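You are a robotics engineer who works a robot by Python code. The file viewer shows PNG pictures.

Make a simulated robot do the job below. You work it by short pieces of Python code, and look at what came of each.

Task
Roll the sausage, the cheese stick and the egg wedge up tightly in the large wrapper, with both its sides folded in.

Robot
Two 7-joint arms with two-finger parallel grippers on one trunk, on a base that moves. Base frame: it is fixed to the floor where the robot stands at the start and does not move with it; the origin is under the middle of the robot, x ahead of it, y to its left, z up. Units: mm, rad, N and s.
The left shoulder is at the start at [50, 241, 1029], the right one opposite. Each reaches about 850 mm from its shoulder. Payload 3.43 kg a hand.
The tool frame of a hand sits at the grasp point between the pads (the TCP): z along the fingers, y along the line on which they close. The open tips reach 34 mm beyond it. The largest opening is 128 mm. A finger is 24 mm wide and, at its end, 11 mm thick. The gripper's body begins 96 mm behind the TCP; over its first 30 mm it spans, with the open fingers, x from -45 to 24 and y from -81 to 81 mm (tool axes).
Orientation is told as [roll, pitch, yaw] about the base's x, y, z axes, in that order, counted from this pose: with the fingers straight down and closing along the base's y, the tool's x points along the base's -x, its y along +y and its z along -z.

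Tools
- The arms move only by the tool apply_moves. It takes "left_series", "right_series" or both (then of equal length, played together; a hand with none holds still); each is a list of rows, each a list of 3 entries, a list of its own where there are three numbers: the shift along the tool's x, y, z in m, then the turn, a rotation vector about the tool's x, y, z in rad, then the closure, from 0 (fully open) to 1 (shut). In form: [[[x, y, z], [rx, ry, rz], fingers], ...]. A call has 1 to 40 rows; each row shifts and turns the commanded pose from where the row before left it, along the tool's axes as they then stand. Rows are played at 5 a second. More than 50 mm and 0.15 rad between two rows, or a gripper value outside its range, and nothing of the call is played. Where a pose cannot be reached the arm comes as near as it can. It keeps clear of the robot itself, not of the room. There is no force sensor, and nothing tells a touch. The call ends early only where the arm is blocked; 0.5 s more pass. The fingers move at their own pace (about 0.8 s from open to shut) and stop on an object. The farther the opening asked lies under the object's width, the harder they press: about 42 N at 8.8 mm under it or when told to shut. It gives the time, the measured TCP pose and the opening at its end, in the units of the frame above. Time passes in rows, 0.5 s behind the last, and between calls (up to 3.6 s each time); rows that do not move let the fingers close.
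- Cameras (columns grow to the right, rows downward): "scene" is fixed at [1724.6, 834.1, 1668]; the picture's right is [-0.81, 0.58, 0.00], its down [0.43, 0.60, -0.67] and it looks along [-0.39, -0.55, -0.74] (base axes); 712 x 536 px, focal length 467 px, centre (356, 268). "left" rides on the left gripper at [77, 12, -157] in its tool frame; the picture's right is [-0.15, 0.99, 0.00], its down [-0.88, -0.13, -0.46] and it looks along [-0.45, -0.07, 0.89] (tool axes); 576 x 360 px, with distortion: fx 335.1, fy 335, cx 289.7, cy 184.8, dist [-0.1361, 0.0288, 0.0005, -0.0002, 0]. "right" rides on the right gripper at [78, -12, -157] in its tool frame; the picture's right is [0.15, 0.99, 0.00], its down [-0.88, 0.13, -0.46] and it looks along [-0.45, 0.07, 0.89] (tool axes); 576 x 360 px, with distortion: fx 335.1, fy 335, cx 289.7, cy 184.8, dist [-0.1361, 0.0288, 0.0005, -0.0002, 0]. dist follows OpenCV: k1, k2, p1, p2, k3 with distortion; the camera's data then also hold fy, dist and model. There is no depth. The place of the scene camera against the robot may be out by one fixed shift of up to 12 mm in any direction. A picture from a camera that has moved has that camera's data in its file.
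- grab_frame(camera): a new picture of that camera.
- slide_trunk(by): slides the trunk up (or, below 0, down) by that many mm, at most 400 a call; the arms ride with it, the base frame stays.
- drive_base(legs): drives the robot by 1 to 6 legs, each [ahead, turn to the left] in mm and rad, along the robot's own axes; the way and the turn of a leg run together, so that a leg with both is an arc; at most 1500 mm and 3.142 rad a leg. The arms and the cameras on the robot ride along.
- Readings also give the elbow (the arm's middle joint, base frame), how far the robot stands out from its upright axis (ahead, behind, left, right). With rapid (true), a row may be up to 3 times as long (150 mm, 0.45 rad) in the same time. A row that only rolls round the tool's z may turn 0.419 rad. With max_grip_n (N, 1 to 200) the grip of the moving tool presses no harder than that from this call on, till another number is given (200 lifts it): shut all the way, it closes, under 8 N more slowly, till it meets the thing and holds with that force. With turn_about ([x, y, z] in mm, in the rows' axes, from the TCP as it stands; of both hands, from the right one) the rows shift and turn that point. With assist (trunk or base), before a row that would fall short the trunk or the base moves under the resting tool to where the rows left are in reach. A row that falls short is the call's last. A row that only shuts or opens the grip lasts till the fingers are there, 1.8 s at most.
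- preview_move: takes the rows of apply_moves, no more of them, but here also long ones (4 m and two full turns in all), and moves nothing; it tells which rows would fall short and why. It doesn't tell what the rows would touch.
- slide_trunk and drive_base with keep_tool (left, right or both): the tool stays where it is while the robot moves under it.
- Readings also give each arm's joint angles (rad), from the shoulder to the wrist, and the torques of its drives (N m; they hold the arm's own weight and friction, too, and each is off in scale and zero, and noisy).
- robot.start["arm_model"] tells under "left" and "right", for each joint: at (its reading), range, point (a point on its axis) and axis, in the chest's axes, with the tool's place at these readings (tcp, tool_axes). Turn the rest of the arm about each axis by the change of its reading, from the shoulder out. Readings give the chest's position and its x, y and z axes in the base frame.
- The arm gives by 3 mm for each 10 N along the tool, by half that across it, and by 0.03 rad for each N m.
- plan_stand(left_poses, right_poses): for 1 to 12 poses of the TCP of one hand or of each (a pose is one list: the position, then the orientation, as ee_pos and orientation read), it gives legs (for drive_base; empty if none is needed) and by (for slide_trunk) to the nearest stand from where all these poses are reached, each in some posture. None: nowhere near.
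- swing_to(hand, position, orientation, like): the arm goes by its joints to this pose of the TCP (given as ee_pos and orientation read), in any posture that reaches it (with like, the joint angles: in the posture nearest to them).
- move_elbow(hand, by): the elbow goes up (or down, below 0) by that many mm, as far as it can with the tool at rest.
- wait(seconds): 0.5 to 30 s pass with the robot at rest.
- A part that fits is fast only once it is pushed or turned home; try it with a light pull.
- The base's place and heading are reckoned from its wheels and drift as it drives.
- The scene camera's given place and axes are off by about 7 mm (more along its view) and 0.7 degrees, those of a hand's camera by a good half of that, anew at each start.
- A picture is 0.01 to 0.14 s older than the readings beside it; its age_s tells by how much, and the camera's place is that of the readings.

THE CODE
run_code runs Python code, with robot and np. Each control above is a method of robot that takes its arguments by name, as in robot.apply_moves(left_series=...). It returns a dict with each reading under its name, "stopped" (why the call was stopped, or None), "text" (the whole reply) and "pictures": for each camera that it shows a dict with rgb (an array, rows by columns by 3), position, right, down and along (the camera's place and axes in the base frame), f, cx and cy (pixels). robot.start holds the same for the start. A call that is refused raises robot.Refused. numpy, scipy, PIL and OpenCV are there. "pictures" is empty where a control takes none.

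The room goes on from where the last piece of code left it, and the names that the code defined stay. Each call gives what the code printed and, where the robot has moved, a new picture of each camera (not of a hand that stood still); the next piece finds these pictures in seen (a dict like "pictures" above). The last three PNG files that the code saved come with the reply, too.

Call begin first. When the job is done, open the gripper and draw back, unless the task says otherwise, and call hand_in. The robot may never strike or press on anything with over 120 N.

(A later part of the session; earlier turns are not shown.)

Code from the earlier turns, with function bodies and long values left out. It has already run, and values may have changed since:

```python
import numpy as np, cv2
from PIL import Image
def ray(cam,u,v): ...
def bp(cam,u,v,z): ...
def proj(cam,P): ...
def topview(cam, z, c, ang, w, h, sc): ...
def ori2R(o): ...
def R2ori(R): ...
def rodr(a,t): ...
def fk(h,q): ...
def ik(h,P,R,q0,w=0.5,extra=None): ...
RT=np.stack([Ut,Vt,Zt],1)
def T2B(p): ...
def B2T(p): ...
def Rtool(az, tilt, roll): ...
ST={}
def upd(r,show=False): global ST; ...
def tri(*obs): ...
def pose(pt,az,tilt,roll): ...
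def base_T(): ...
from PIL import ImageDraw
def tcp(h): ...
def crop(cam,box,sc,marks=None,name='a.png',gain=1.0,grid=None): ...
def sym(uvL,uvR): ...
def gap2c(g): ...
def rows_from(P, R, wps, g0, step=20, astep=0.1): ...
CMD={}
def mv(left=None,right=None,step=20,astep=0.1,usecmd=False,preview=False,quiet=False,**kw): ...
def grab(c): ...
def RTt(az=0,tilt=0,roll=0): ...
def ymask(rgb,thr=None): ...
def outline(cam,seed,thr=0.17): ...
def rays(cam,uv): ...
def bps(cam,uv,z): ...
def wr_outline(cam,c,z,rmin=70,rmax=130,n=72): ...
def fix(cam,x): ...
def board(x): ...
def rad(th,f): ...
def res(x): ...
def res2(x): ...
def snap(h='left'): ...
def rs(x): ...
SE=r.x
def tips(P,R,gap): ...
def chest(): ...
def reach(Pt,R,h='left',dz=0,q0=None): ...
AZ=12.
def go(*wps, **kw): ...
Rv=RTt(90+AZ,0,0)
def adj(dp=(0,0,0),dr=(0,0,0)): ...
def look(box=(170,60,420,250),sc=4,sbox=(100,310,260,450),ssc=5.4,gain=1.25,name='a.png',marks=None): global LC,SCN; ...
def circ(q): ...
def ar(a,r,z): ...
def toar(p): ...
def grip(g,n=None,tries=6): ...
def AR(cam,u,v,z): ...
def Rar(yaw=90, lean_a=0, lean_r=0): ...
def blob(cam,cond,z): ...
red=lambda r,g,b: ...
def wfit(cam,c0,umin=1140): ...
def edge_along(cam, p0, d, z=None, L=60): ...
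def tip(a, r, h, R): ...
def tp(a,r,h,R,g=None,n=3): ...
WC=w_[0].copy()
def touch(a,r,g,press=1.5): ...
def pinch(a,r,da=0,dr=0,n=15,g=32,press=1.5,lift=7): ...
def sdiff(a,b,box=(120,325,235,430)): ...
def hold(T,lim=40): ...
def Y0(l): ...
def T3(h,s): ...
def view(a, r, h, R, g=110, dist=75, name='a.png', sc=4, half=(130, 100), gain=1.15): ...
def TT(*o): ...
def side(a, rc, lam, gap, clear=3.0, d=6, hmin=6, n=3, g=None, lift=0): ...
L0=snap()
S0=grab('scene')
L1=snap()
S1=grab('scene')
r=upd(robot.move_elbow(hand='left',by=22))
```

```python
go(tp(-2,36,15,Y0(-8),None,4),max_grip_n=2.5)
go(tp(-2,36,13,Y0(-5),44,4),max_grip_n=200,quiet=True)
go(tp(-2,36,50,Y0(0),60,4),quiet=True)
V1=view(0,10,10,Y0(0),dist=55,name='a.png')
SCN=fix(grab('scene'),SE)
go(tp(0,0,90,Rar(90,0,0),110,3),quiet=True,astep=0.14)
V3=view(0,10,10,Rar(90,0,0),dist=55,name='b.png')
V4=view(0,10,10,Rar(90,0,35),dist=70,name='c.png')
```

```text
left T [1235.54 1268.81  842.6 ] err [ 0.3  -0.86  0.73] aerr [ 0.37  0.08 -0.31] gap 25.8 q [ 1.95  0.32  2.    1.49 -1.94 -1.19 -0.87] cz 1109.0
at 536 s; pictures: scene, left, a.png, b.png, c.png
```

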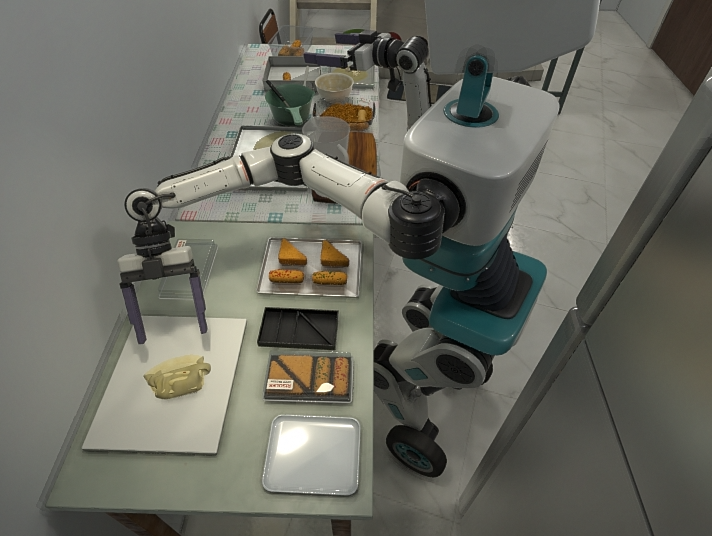

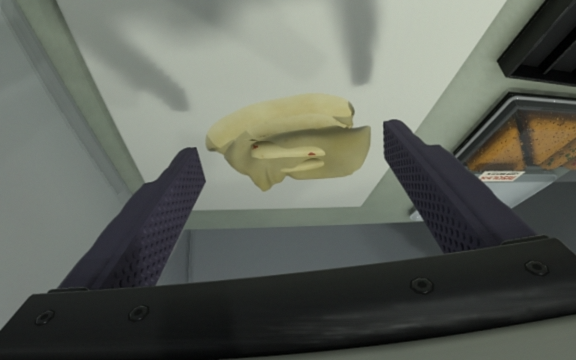

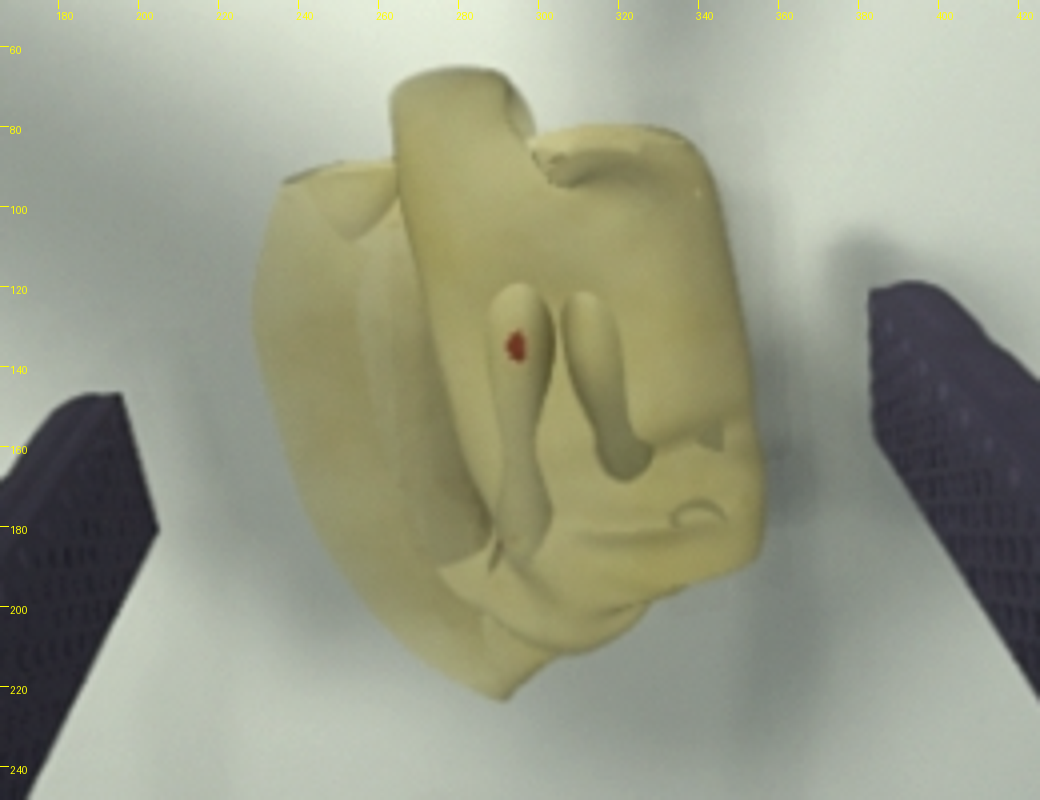

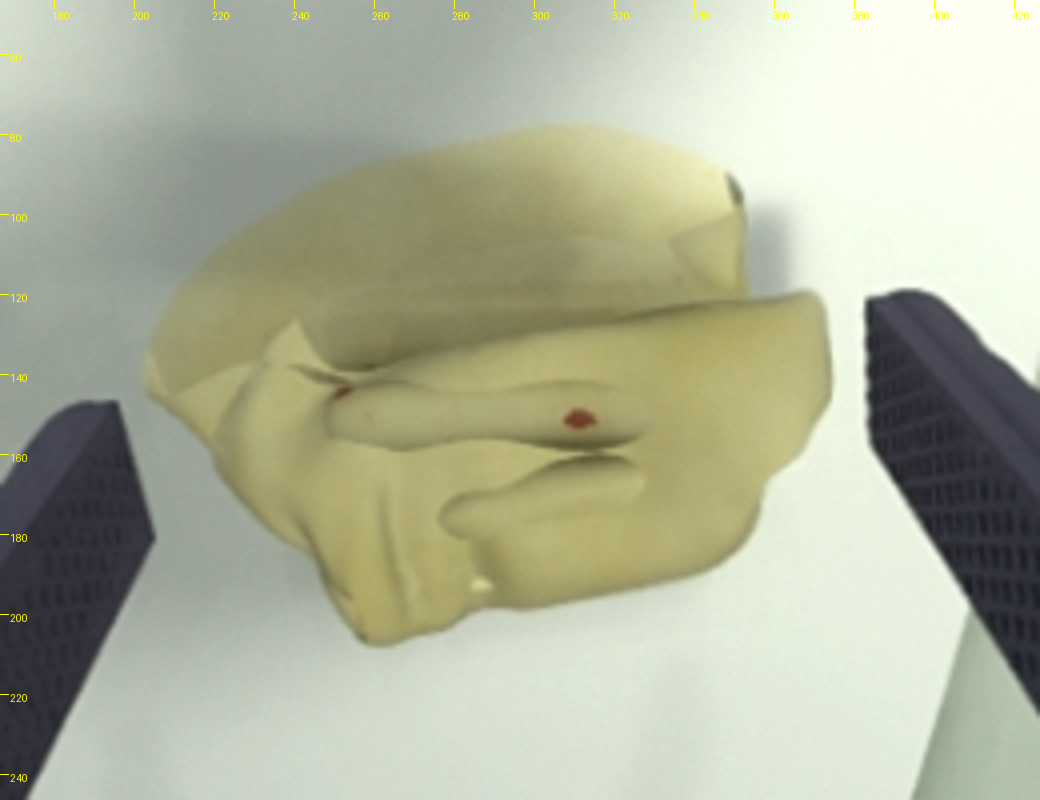

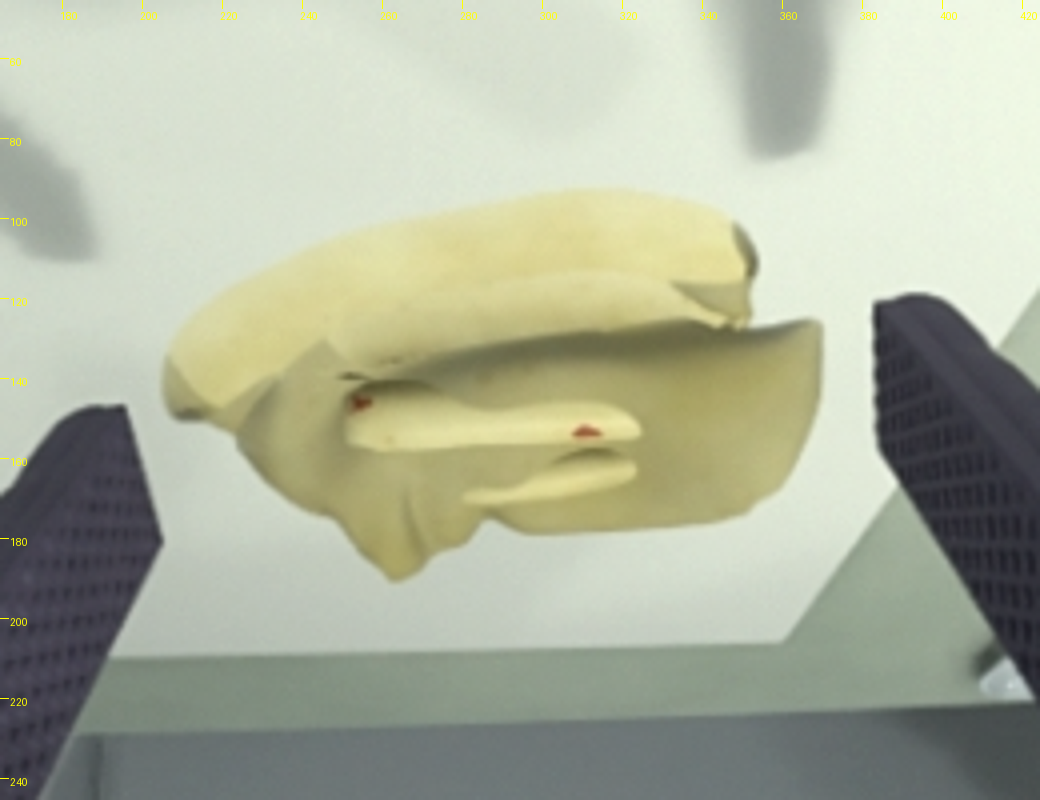

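```python
print('speck',TT((V1,294.5,135),(V3,311.5,151),(V4,311,153.5)))
print('speck far',TT((V3,252,144.5),(V4,254.5,146)))
print('saus far',TT((V3,249,151),(V4,252,152),(V1,297,190)))
print('saus near',TT((V3,328,151),(V4,324,152),(V1,295,119)))
print('egg near',TT((V3,327,166),(V1,311,122),(V4,323,162)),'egg far',TT((V3,277,176),(V1,322,168),(V4,281,170)))
print('near ear front',TT((V3,369,120),(V1,263,74),(V4,369,126)))
print('far tail corner',TT((V3,240,126),(V1,275,190),(V4,246,130)))
print('far rear',TT((V3,260,207),(V1,355,185),(V4,263,190)))
print('far strip corner',TT((V3,202,141),(V1,291,224),(V4,205,142)))
print('near strip corner',TT((V3,348,89),(V1,236,94),(V4,347,101)))
print('lip edge',TT((V3,310,106),(V1,255,125),(V4,311,113)))
def ortho(cams,h=5,ar0=(-90,90),rr=(-70,80),sc=6,name='a.png',gain=1.2):
    A,R_=np.meshgrid(np.arange(ar0[0],ar0[1],1/sc),np.arange(rr[1],rr[0],-1/sc))
    t=np.radians(AZ);Pt=np.stack([WC[0]+A*np.cos(t)-R_*np.sin(t),WC[1]+A*np.sin(t)+R_*np.cos(t),0*A+793.2+h],-1).reshape(-1,3)
    Pb=T2B(Pt);out=[]
    for c in cams:
        uv=proj(c,Pb).astype(np.float32).reshape(*A.shape,2)
        im=cv2.remap(np.clip(c['rgb']*gain,0,255).astype(np.uint8),uv[...,0],uv[...,1],cv2.INTER_CUBIC)
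        I=Image.fromarray(im);d=ImageDraw.Draw(I)
        for a in range(-80,81,20):
            for r in range(-140,141,20):
                x=(a-ar0[0])*sc;y=(rr[1]-r)*sc;d.line([(x-3,y),(x+3,y)],fill='blue');d.line([(x,y-3),(x,y+3)],fill='blue')
                if a==-80: d.text((2,y),str(r),fill='red')
            d.text(((a-ar0[0])*sc,2),str(a),fill='red')
        out.append(I)
    W=sum(i.width for i in out);I=Image.new('RGB',(W,out[0].height));x=0
    for i in out: I.paste(i,(x,0));x+=i.width
    I.save(name)
ortho([V1,V3],sc=5)
```

```text
speck (array([-12. ,  11.1,  17.6]), [2.0, 1.4, 0.7])
speck far (array([33.4,  2.7,  9.5]), [0.5, 0.5])
saus far (array([35.7,  6.4, 12.1]), [1.0, 0.4, 1.3])
saus near (array([-23.6,  13.2,  16.6]), [0.7, 1.4, 2.1])
egg near (array([-21.4,  24.1,  19.6]), [0.7, 1.4, 0.7]) egg far (array([16.1, 27.7, 19.5]), [2.1, 1.6, 1.0])
near ear front (array([-58.2,  -4.7,   9.8]), [2.0, 1.3, 0.8])
far tail corner (array([ 38. , -12. ,   3.4]), [3.1, 1.7, 1.6])
far rear (array([34.3, 51.5, 23.1]), [1.5, 3.3, 2.4])
far strip corner (array([72.8, -4.1,  3.3]), [0.8, 0.6, 0.4])
near strip corner (array([-44.2, -27.7,   1.1]), [0.8, 2.6, 1.9])
lip edge (array([-16.5, -18.3,  -0.5]), [2.5, 3.9, 1.6])
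Traceback (most recent call last):
  File "code121", line 29, in <module>
    ortho([V1,V3],sc=5)
    ~~~~~^^^^^^^^^^^^^^
  File "code121", line 15, in ortho
    Pb=T2B(Pt);out=[]
  File "code4", line 32, in T2B
    def T2B(p): return RT@np.array(p,float)
                       ~~^~~~~~~~~~~~~~~~~~
ValueError: matmul: Input operand 1 has a mismatch in its core dimension 0, with gufunc signature (n?,k),(k,m?)->(n?,m?) (size 675000 is different from 3)
at 536 s; pictures: none, as the robot has not moved
```

```python
def ortho(cams,h=5,ar0=(-90,90),rr=(-70,80),sc=5,name='a.png',gain=1.2):
    A,R_=np.meshgrid(np.arange(ar0[0],ar0[1],1/sc),np.arange(rr[1],rr[0],-1/sc))
    t=np.radians(AZ);Pt=np.stack([WC[0]+A*np.cos(t)-R_*np.sin(t),WC[1]+A*np.sin(t)+R_*np.cos(t),0*A+793.2+h],-1).reshape(-1,3)
    Pb=Pt@RT.T;out=[]
    for c in cams:
        uv=proj(c,Pb).astype(np.float32).reshape(*A.shape,2)
        im=cv2.remap(np.clip(c['rgb']*gain,0,255).astype(np.uint8),uv[...,0],uv[...,1],cv2.INTER_CUBIC)
        I=Image.fromarray(im);d=ImageDraw.Draw(I)
        for a in range(-80,81,20):
            for r in range(-140,141,20):
                x=(a-ar0[0])*sc;y=(rr[1]-r)*sc;d.line([(x-3,y),(x+3,y)],fill='blue');d.line([(x,y-3),(x,y+3)],fill='blue')
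                if a==-80: d.text((2,y),str(r),fill='red')
            d.text(((a-ar0[0])*sc,2),str(a),fill='red')
        out.append(I)
    W=sum(i.width for i in out);I=Image.new('RGB',(W,out[0].height));x=0
    for i in out: I.paste(i,(x,0));x+=i.width
    I.save(name)
ortho([V1,V3])
crop(V4,(195,80,385,200),8,name='b.png',gain=1.3,grid=10)
crop(SCN,(130,340,225,410),12,name='c.png',gain=1.2,grid=10)
```

```text
at 536 s; pictures: a.png, b.png, c.png
```

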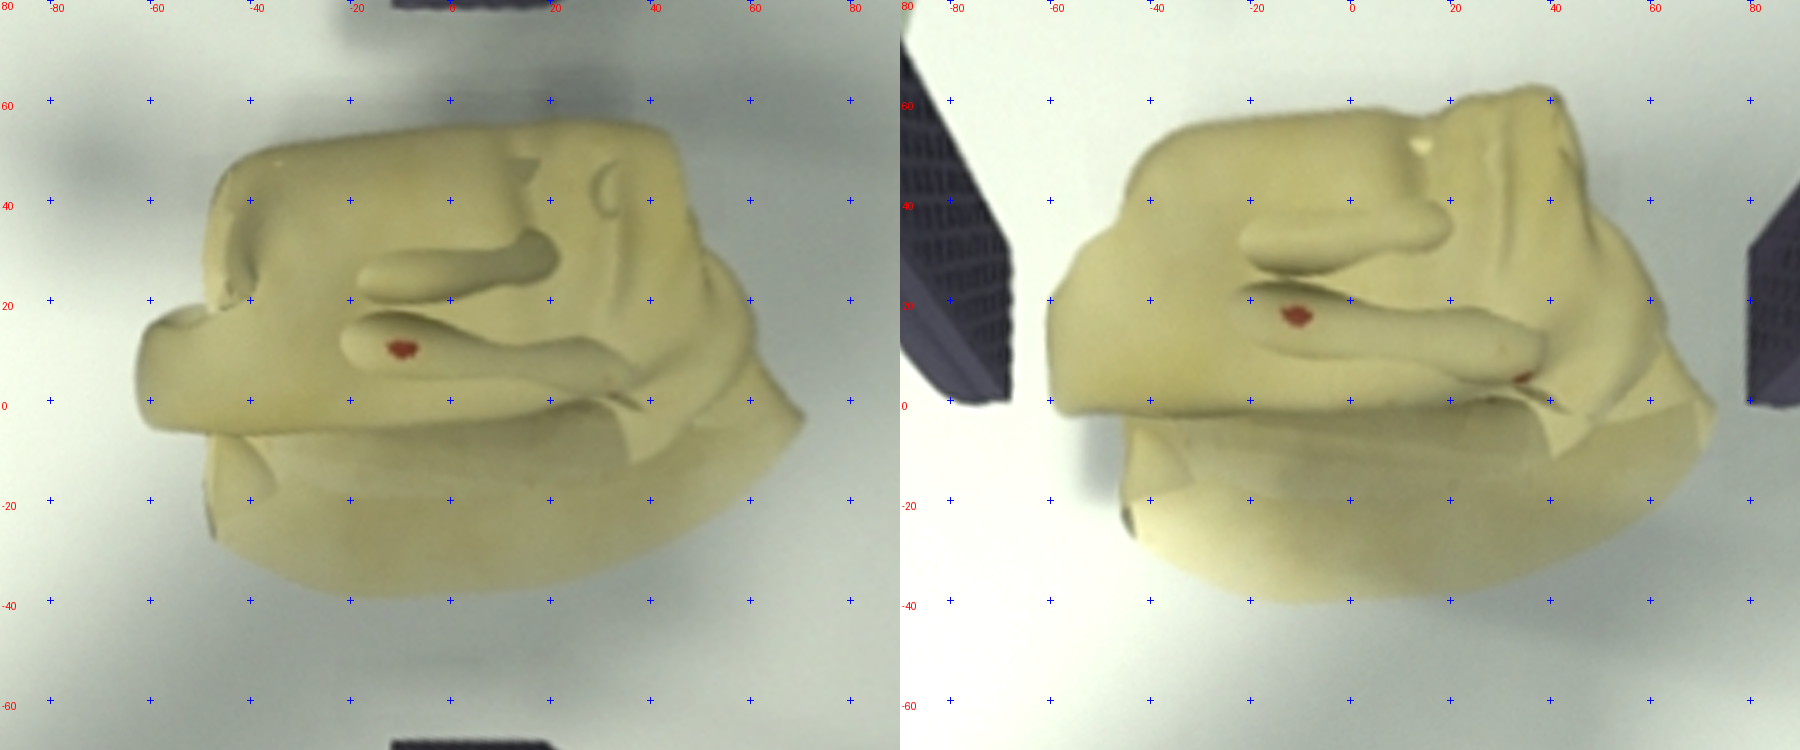

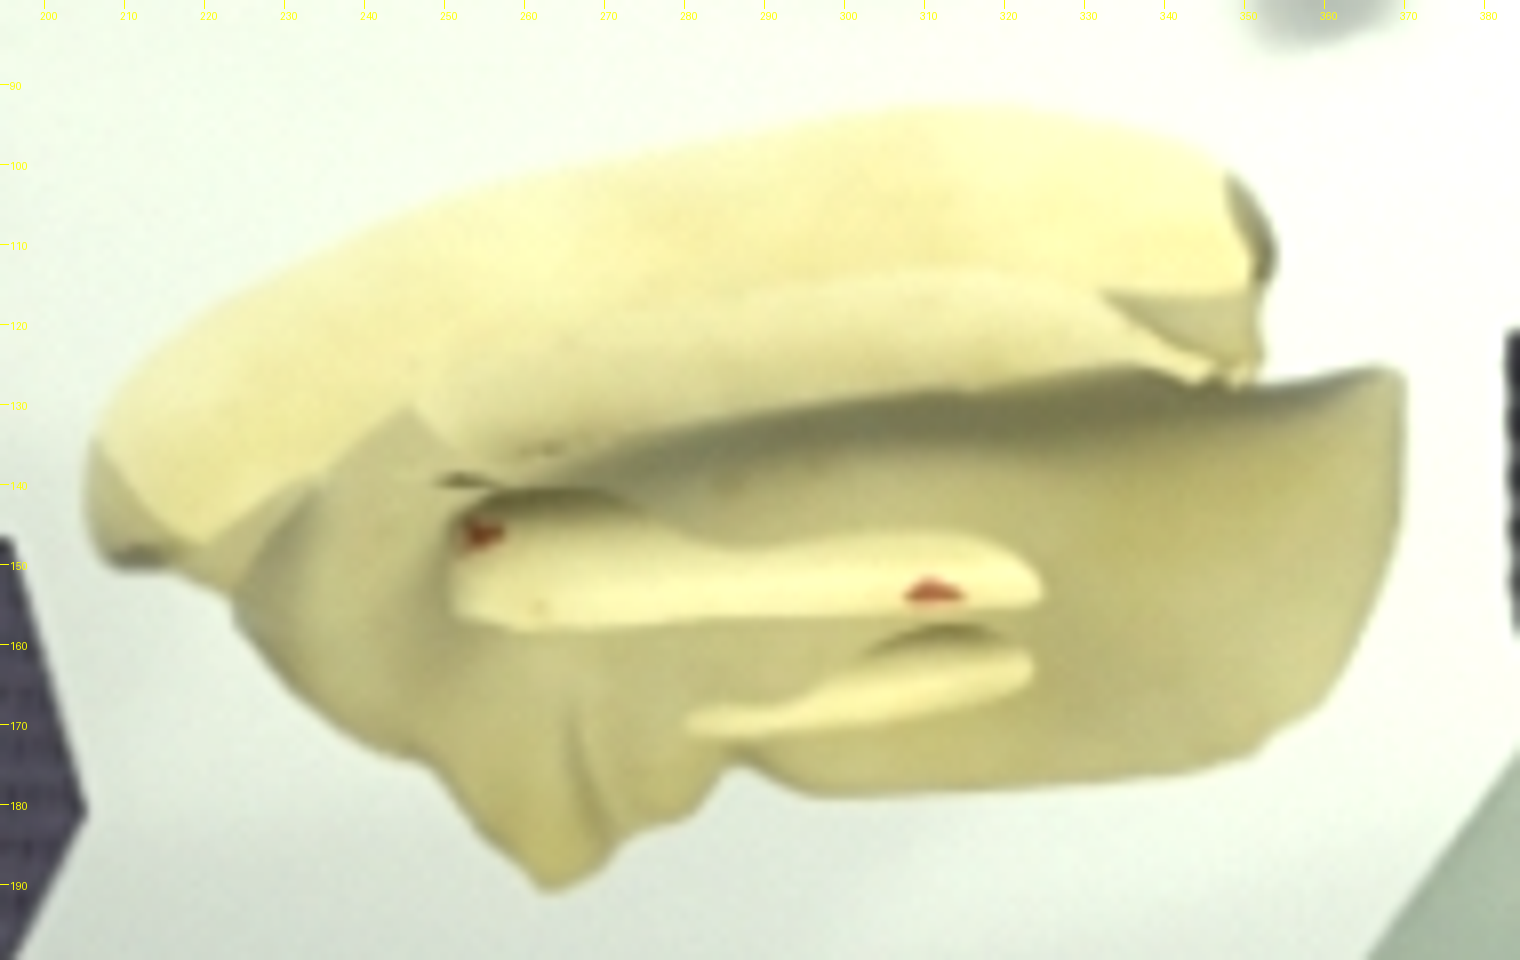

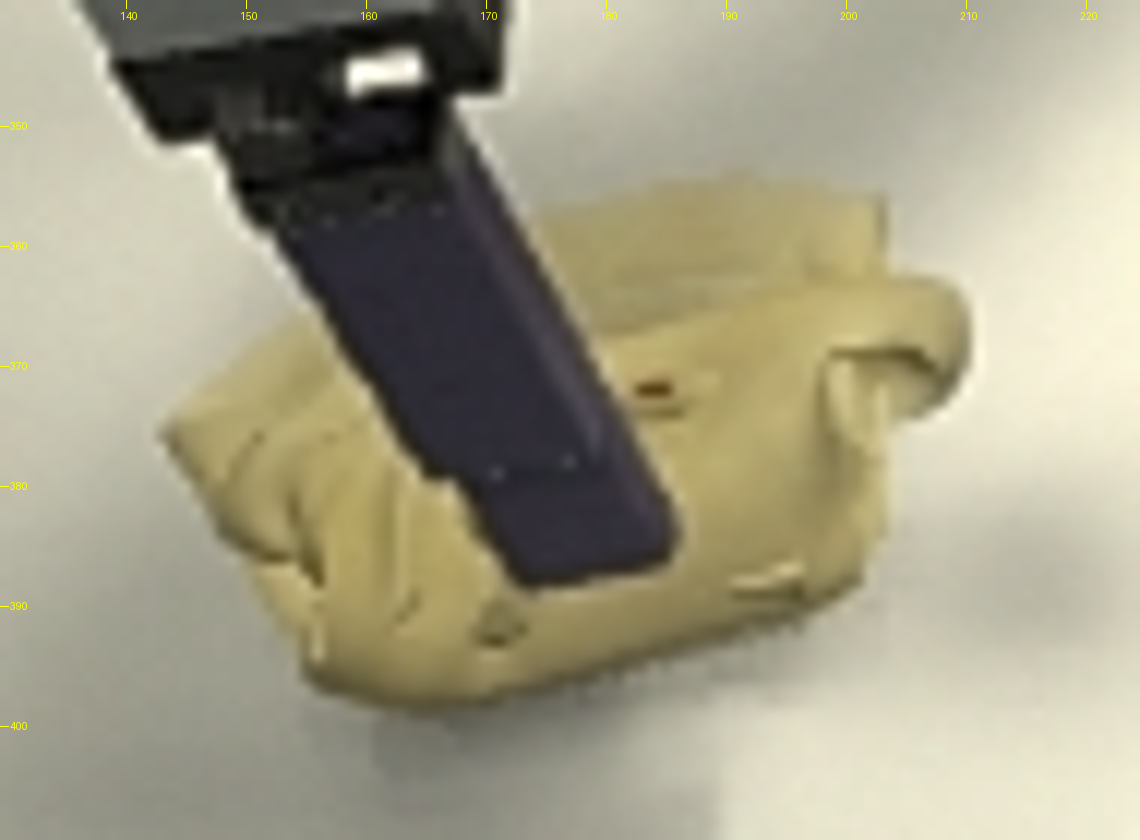

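```python
def spr(a,rf,g,lam,hc,n=3):
    # front finger centre at rf, its lowest corner at height hc
    s,c=np.sin(np.radians(lam)),np.cos(np.radians(lam))
    return tp(a,rf+(g/2+5.5)*c,hc+(g/2+11)*s,Y0(lam),g,n)
go(tp(0,-20,90,Rv,8,3),quiet=True,max_grip_n=200)
go(spr(5,-30,8,8,50),quiet=True,astep=0.14)
go(spr(5,-30,8,8,12),spr(5,-30,8,8,5))
zo=tcp('left')[0][2]-CMD['left'][0][2];print('z offset',zo)
go(spr(5,-30,8,8,-0.3-zo,4))
look(box=(200,20,440,240),sbox=(130,330,220,410),ssc=10)
```

```text
left T [1256.16 1203.75  835.4 ] err [ 0.34 -2.77  1.44] aerr [ 0.21  0.22 -0.03] gap 8.6 q [ 1.82  0.02  2.    1.47 -2.02 -1.1  -0.54] cz 1110.3
z offset 1.4432891483855883
left T [1255.33 1206.    830.  ] err [-0.5  -0.51  2.79] aerr [ 0.26 -0.   -0.03] gap 8.5 q [ 1.8   0.03  2.    1.47 -2.01 -1.09 -0.54] cz 1110.3
at 543 s; pictures: scene, left, a.png
```

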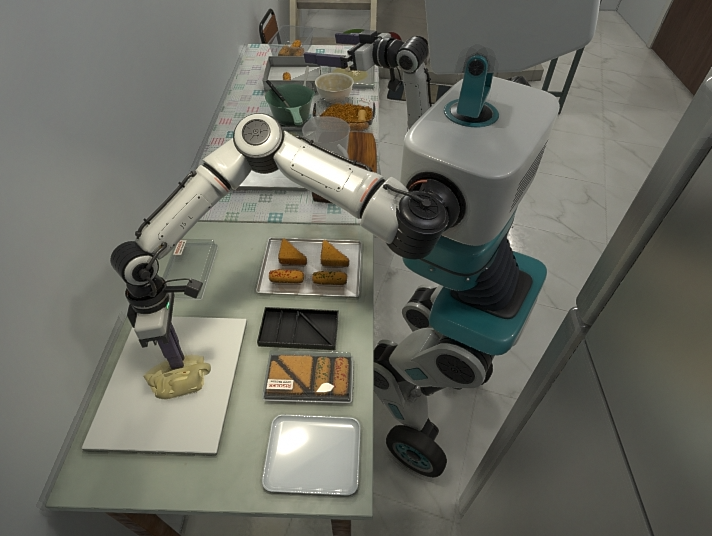

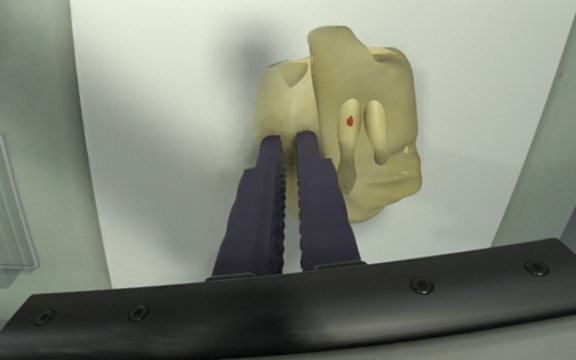

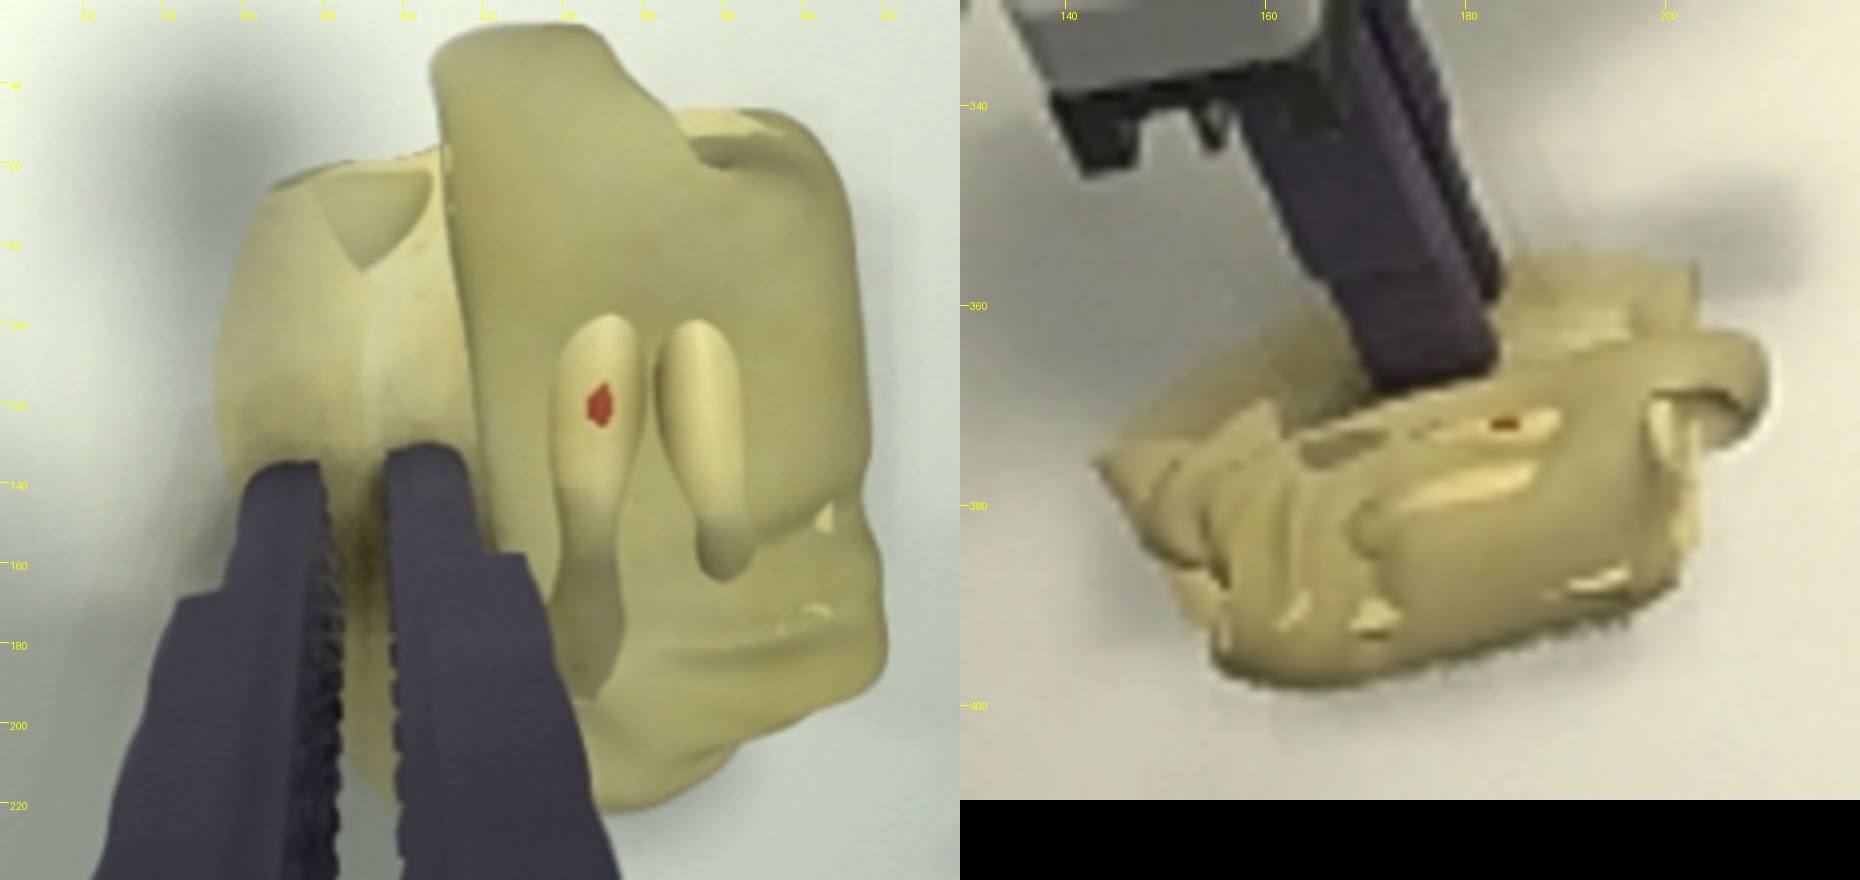

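```python
HC=-0.3-zo
go(spr(5,-30,16,7.5,HC,2),spr(5,-30,24,7,HC,2),spr(5,-30,24,7,HC,2),max_grip_n=200)
look(box=(200,20,460,240),sbox=(130,330,220,410),ssc=10)
```

```text
left T [1254.03 1212.17  829.3 ] err [-0.01 -2.7   1.29] aerr [-0.03  0.11 -0.08] gap 24.3 q [ 1.82  0.05  2.    1.47 -2.   -1.1  -0.58] cz 1110.3
at 544 s; pictures: scene, left, a.png
```

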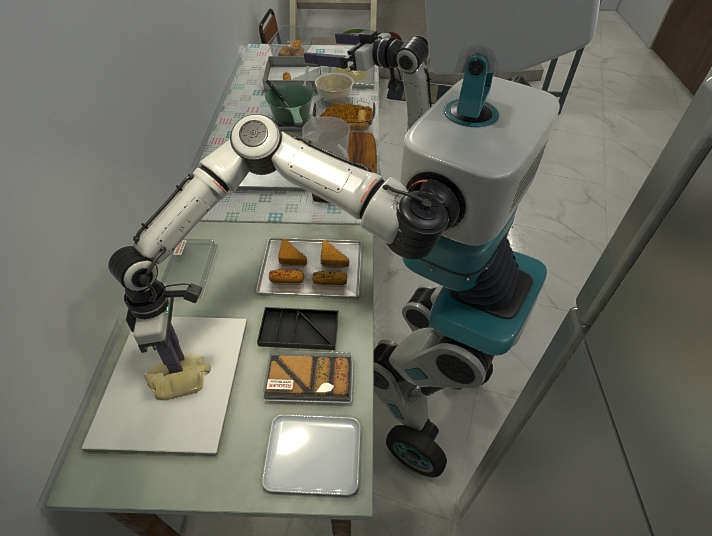

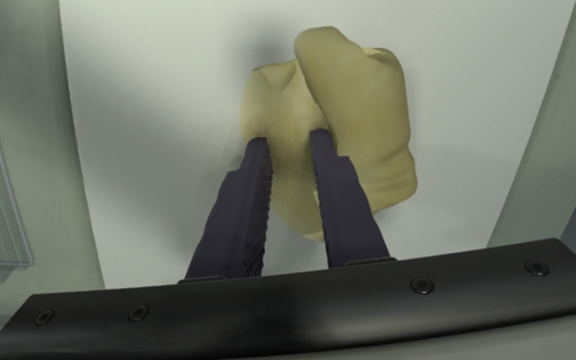

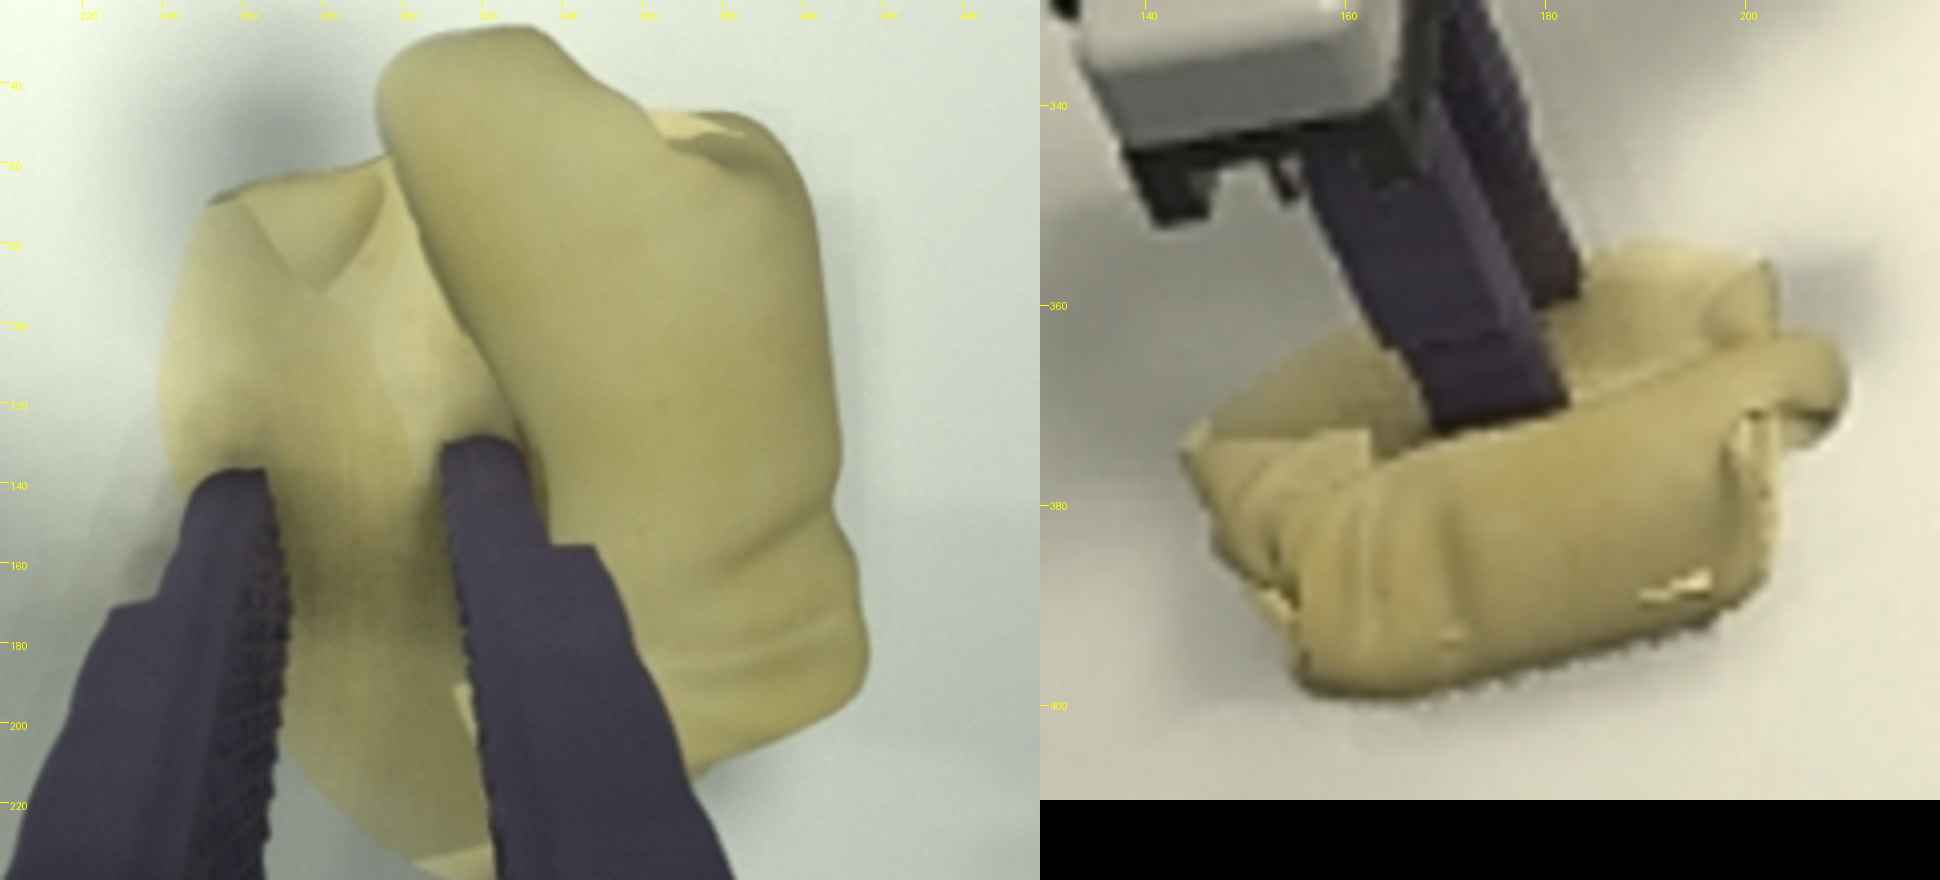

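```python
go(spr(5,-30,32,6.2,HC,2),spr(5,-30,40,5.5,HC,2),spr(5,-30,40,5.5,HC,2),max_grip_n=200)
look(box=(190,10,460,250),sbox=(130,330,220,420),ssc=10)
```

```text
left T [1251.96 1221.52  830.  ] err [-0.23 -2.06  1.73] aerr [-0.14  0.09  0.03] gap 40.0 q [ 1.83  0.09  2.01  1.47 -1.99 -1.1  -0.62] cz 1110.3
at 546 s; pictures: scene, left, a.png
```

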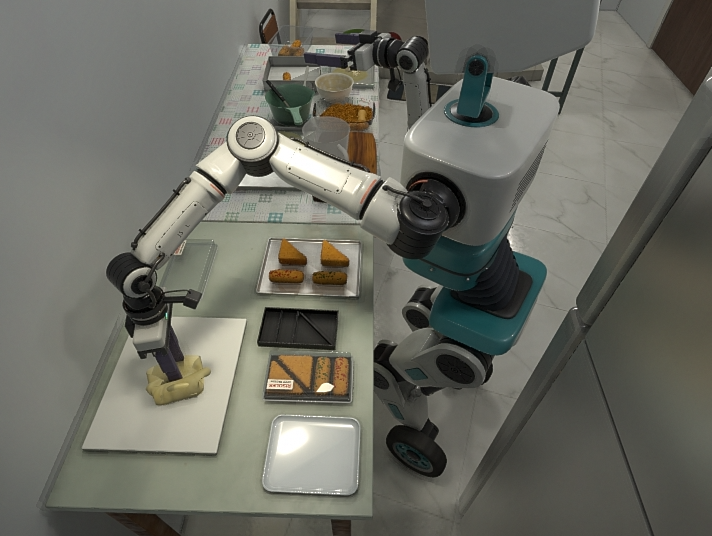

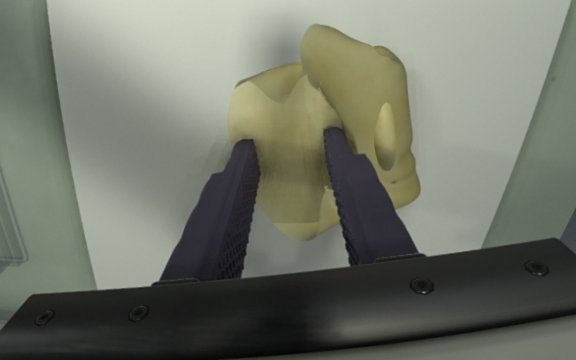

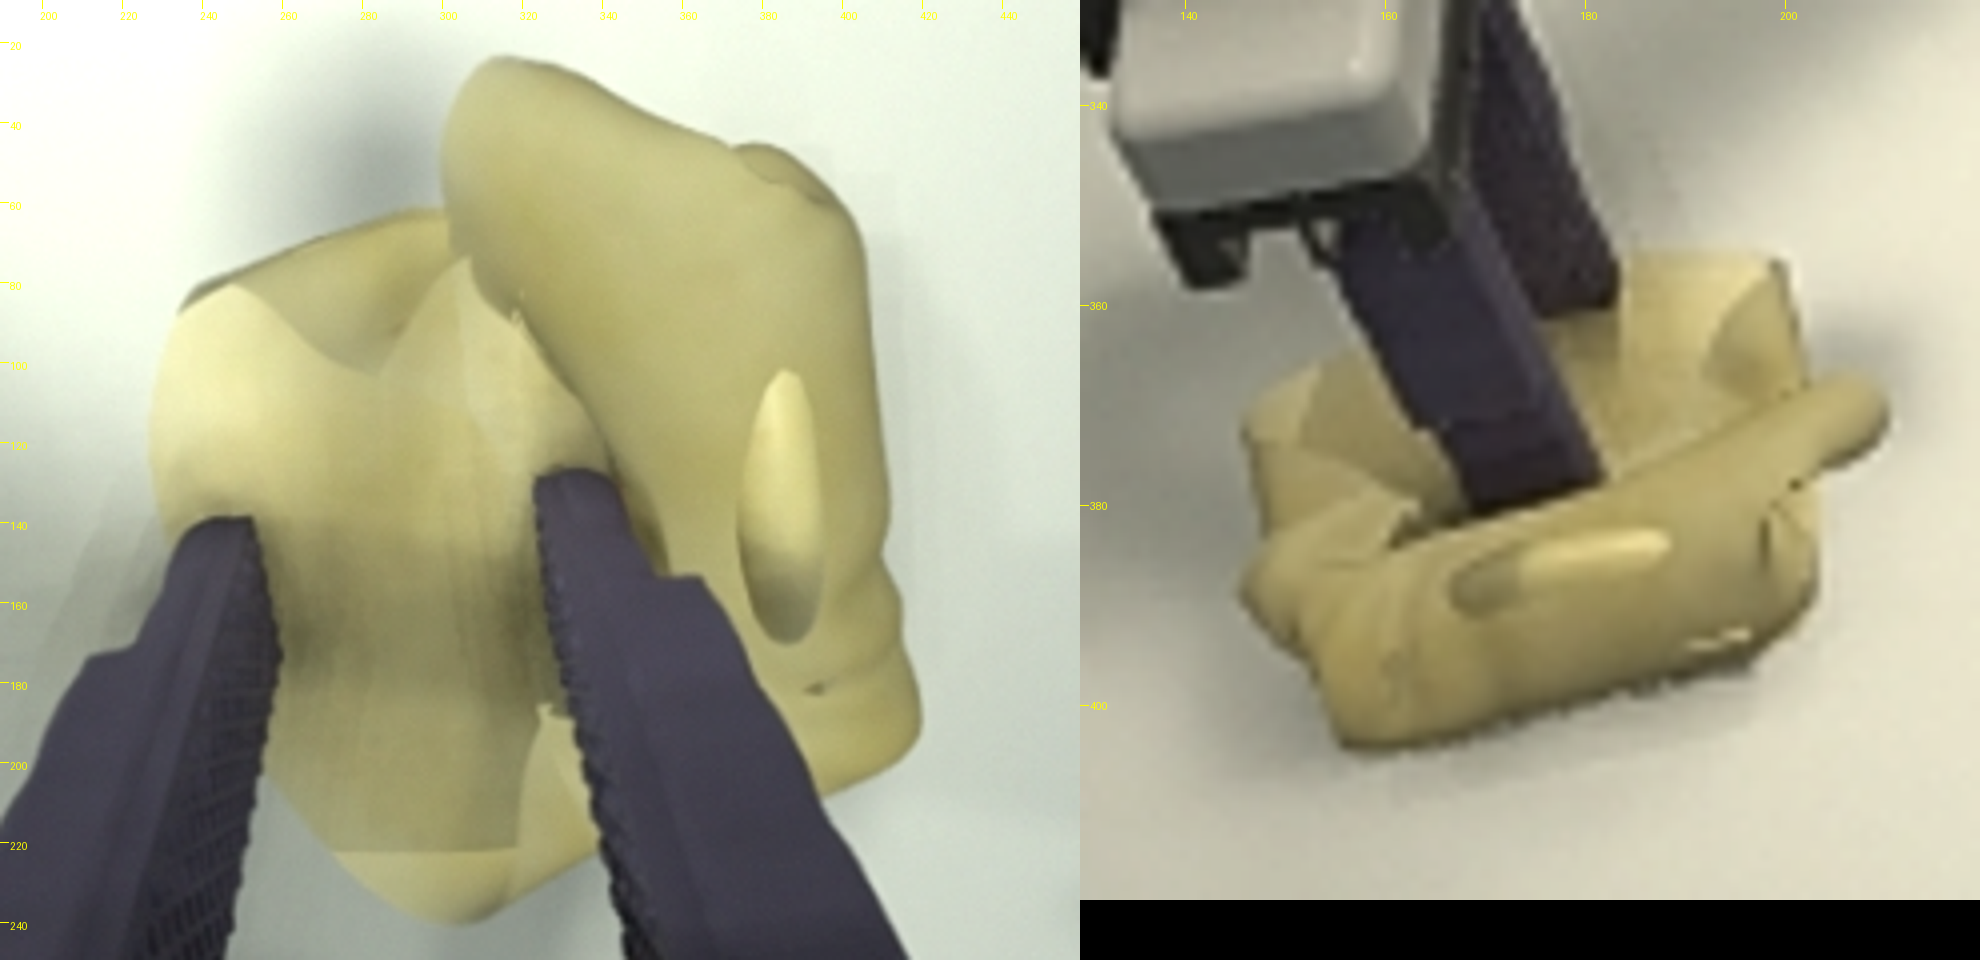

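```python
go(spr(5,-30,46,5.3,HC,2),spr(5,-30,52,5,HC,2),spr(5,-30,52,5,HC,2),max_grip_n=200)
look(box=(190,10,460,250),sbox=(130,330,220,420),ssc=10)
```

```text
left T [1250.61 1227.78  829.8 ] err [-0.28 -1.96  1.25] aerr [ 0.05 -0.05  0.03] gap 51.9 q [ 1.83  0.1   2.    1.48 -1.98 -1.1  -0.64] cz 1110.3
at 547 s; pictures: scene, left, a.png
```

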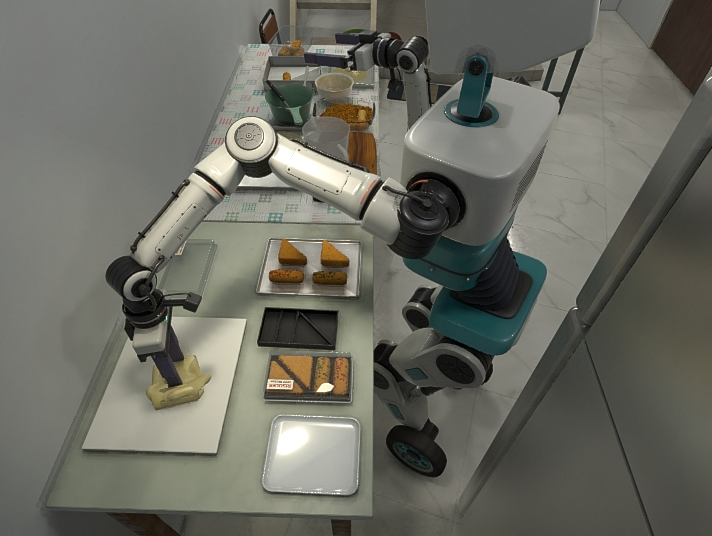

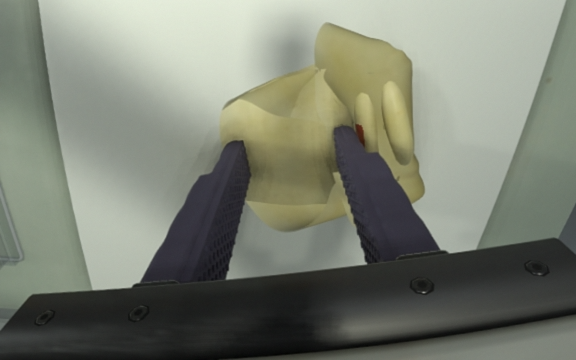

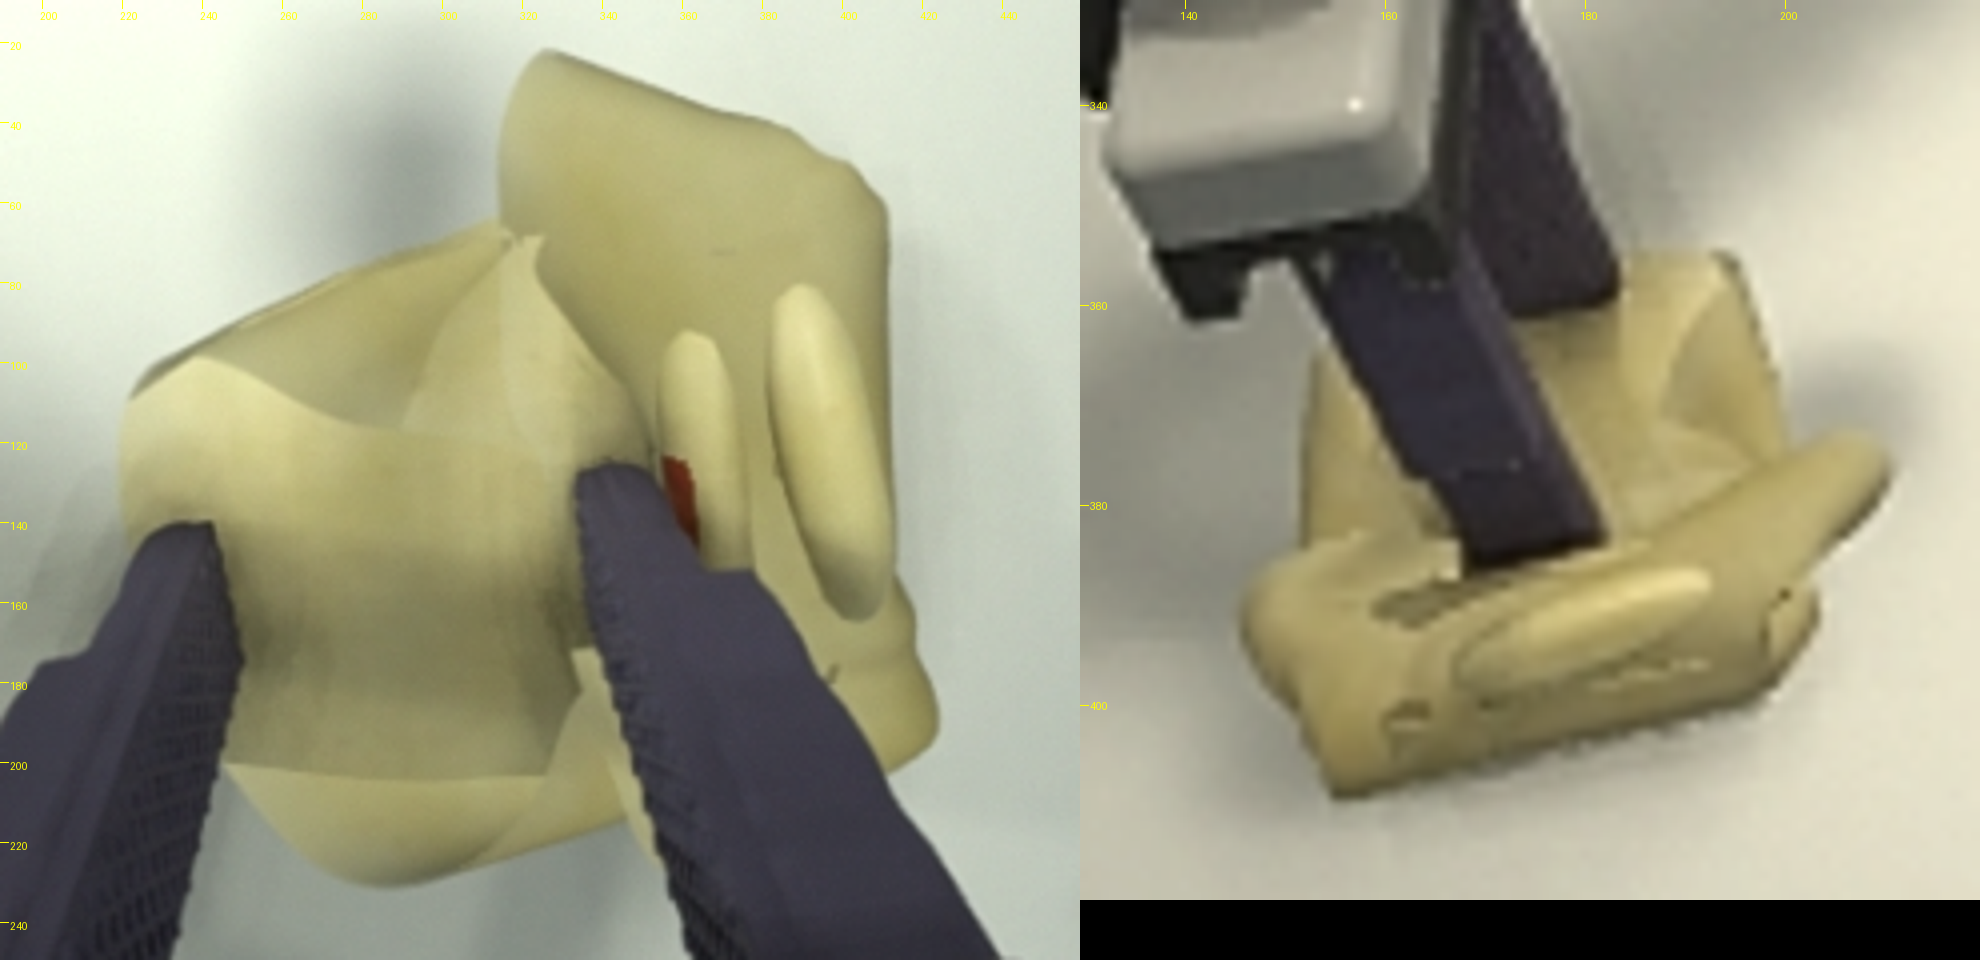

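```python
go(spr(5,-30,52,6,4,3),spr(5,-33,52,6,30,4),spr(5,-30,52,3,60,2),quiet=True)
def survey(a=0,r=20,front=True):
    global V1,V3,V4,SCN
    V1=view(a,r,10,Y0(0),dist=55,name=None)
    go(tp(a,r-10,90,Rar(90,0,0),110,3),quiet=True,astep=0.14)
    V3=view(a,r,10,Rar(90,0,0),dist=55,name=None)
    V4=view(a,r,10,Rar(90,0,35),dist=70,name=None)
    SCN=fix(grab('scene'),SE)
    ortho([V1,V3],rr=(r-80,r+80))
    crop(V4,(185,70,395,220),7,name='b.png',gain=1.2,grid=10)
    u,v=proj(SCN,[T2B(ar(a,r,800))])[0].astype(int)
    crop(SCN,(u-50,v-42,u+50,v+42),10,name='c.png',gain=1.2,grid=10)
survey(0,25)
```

```text
at 555 s; pictures: scene, left, a.png, b.png, c.png
```

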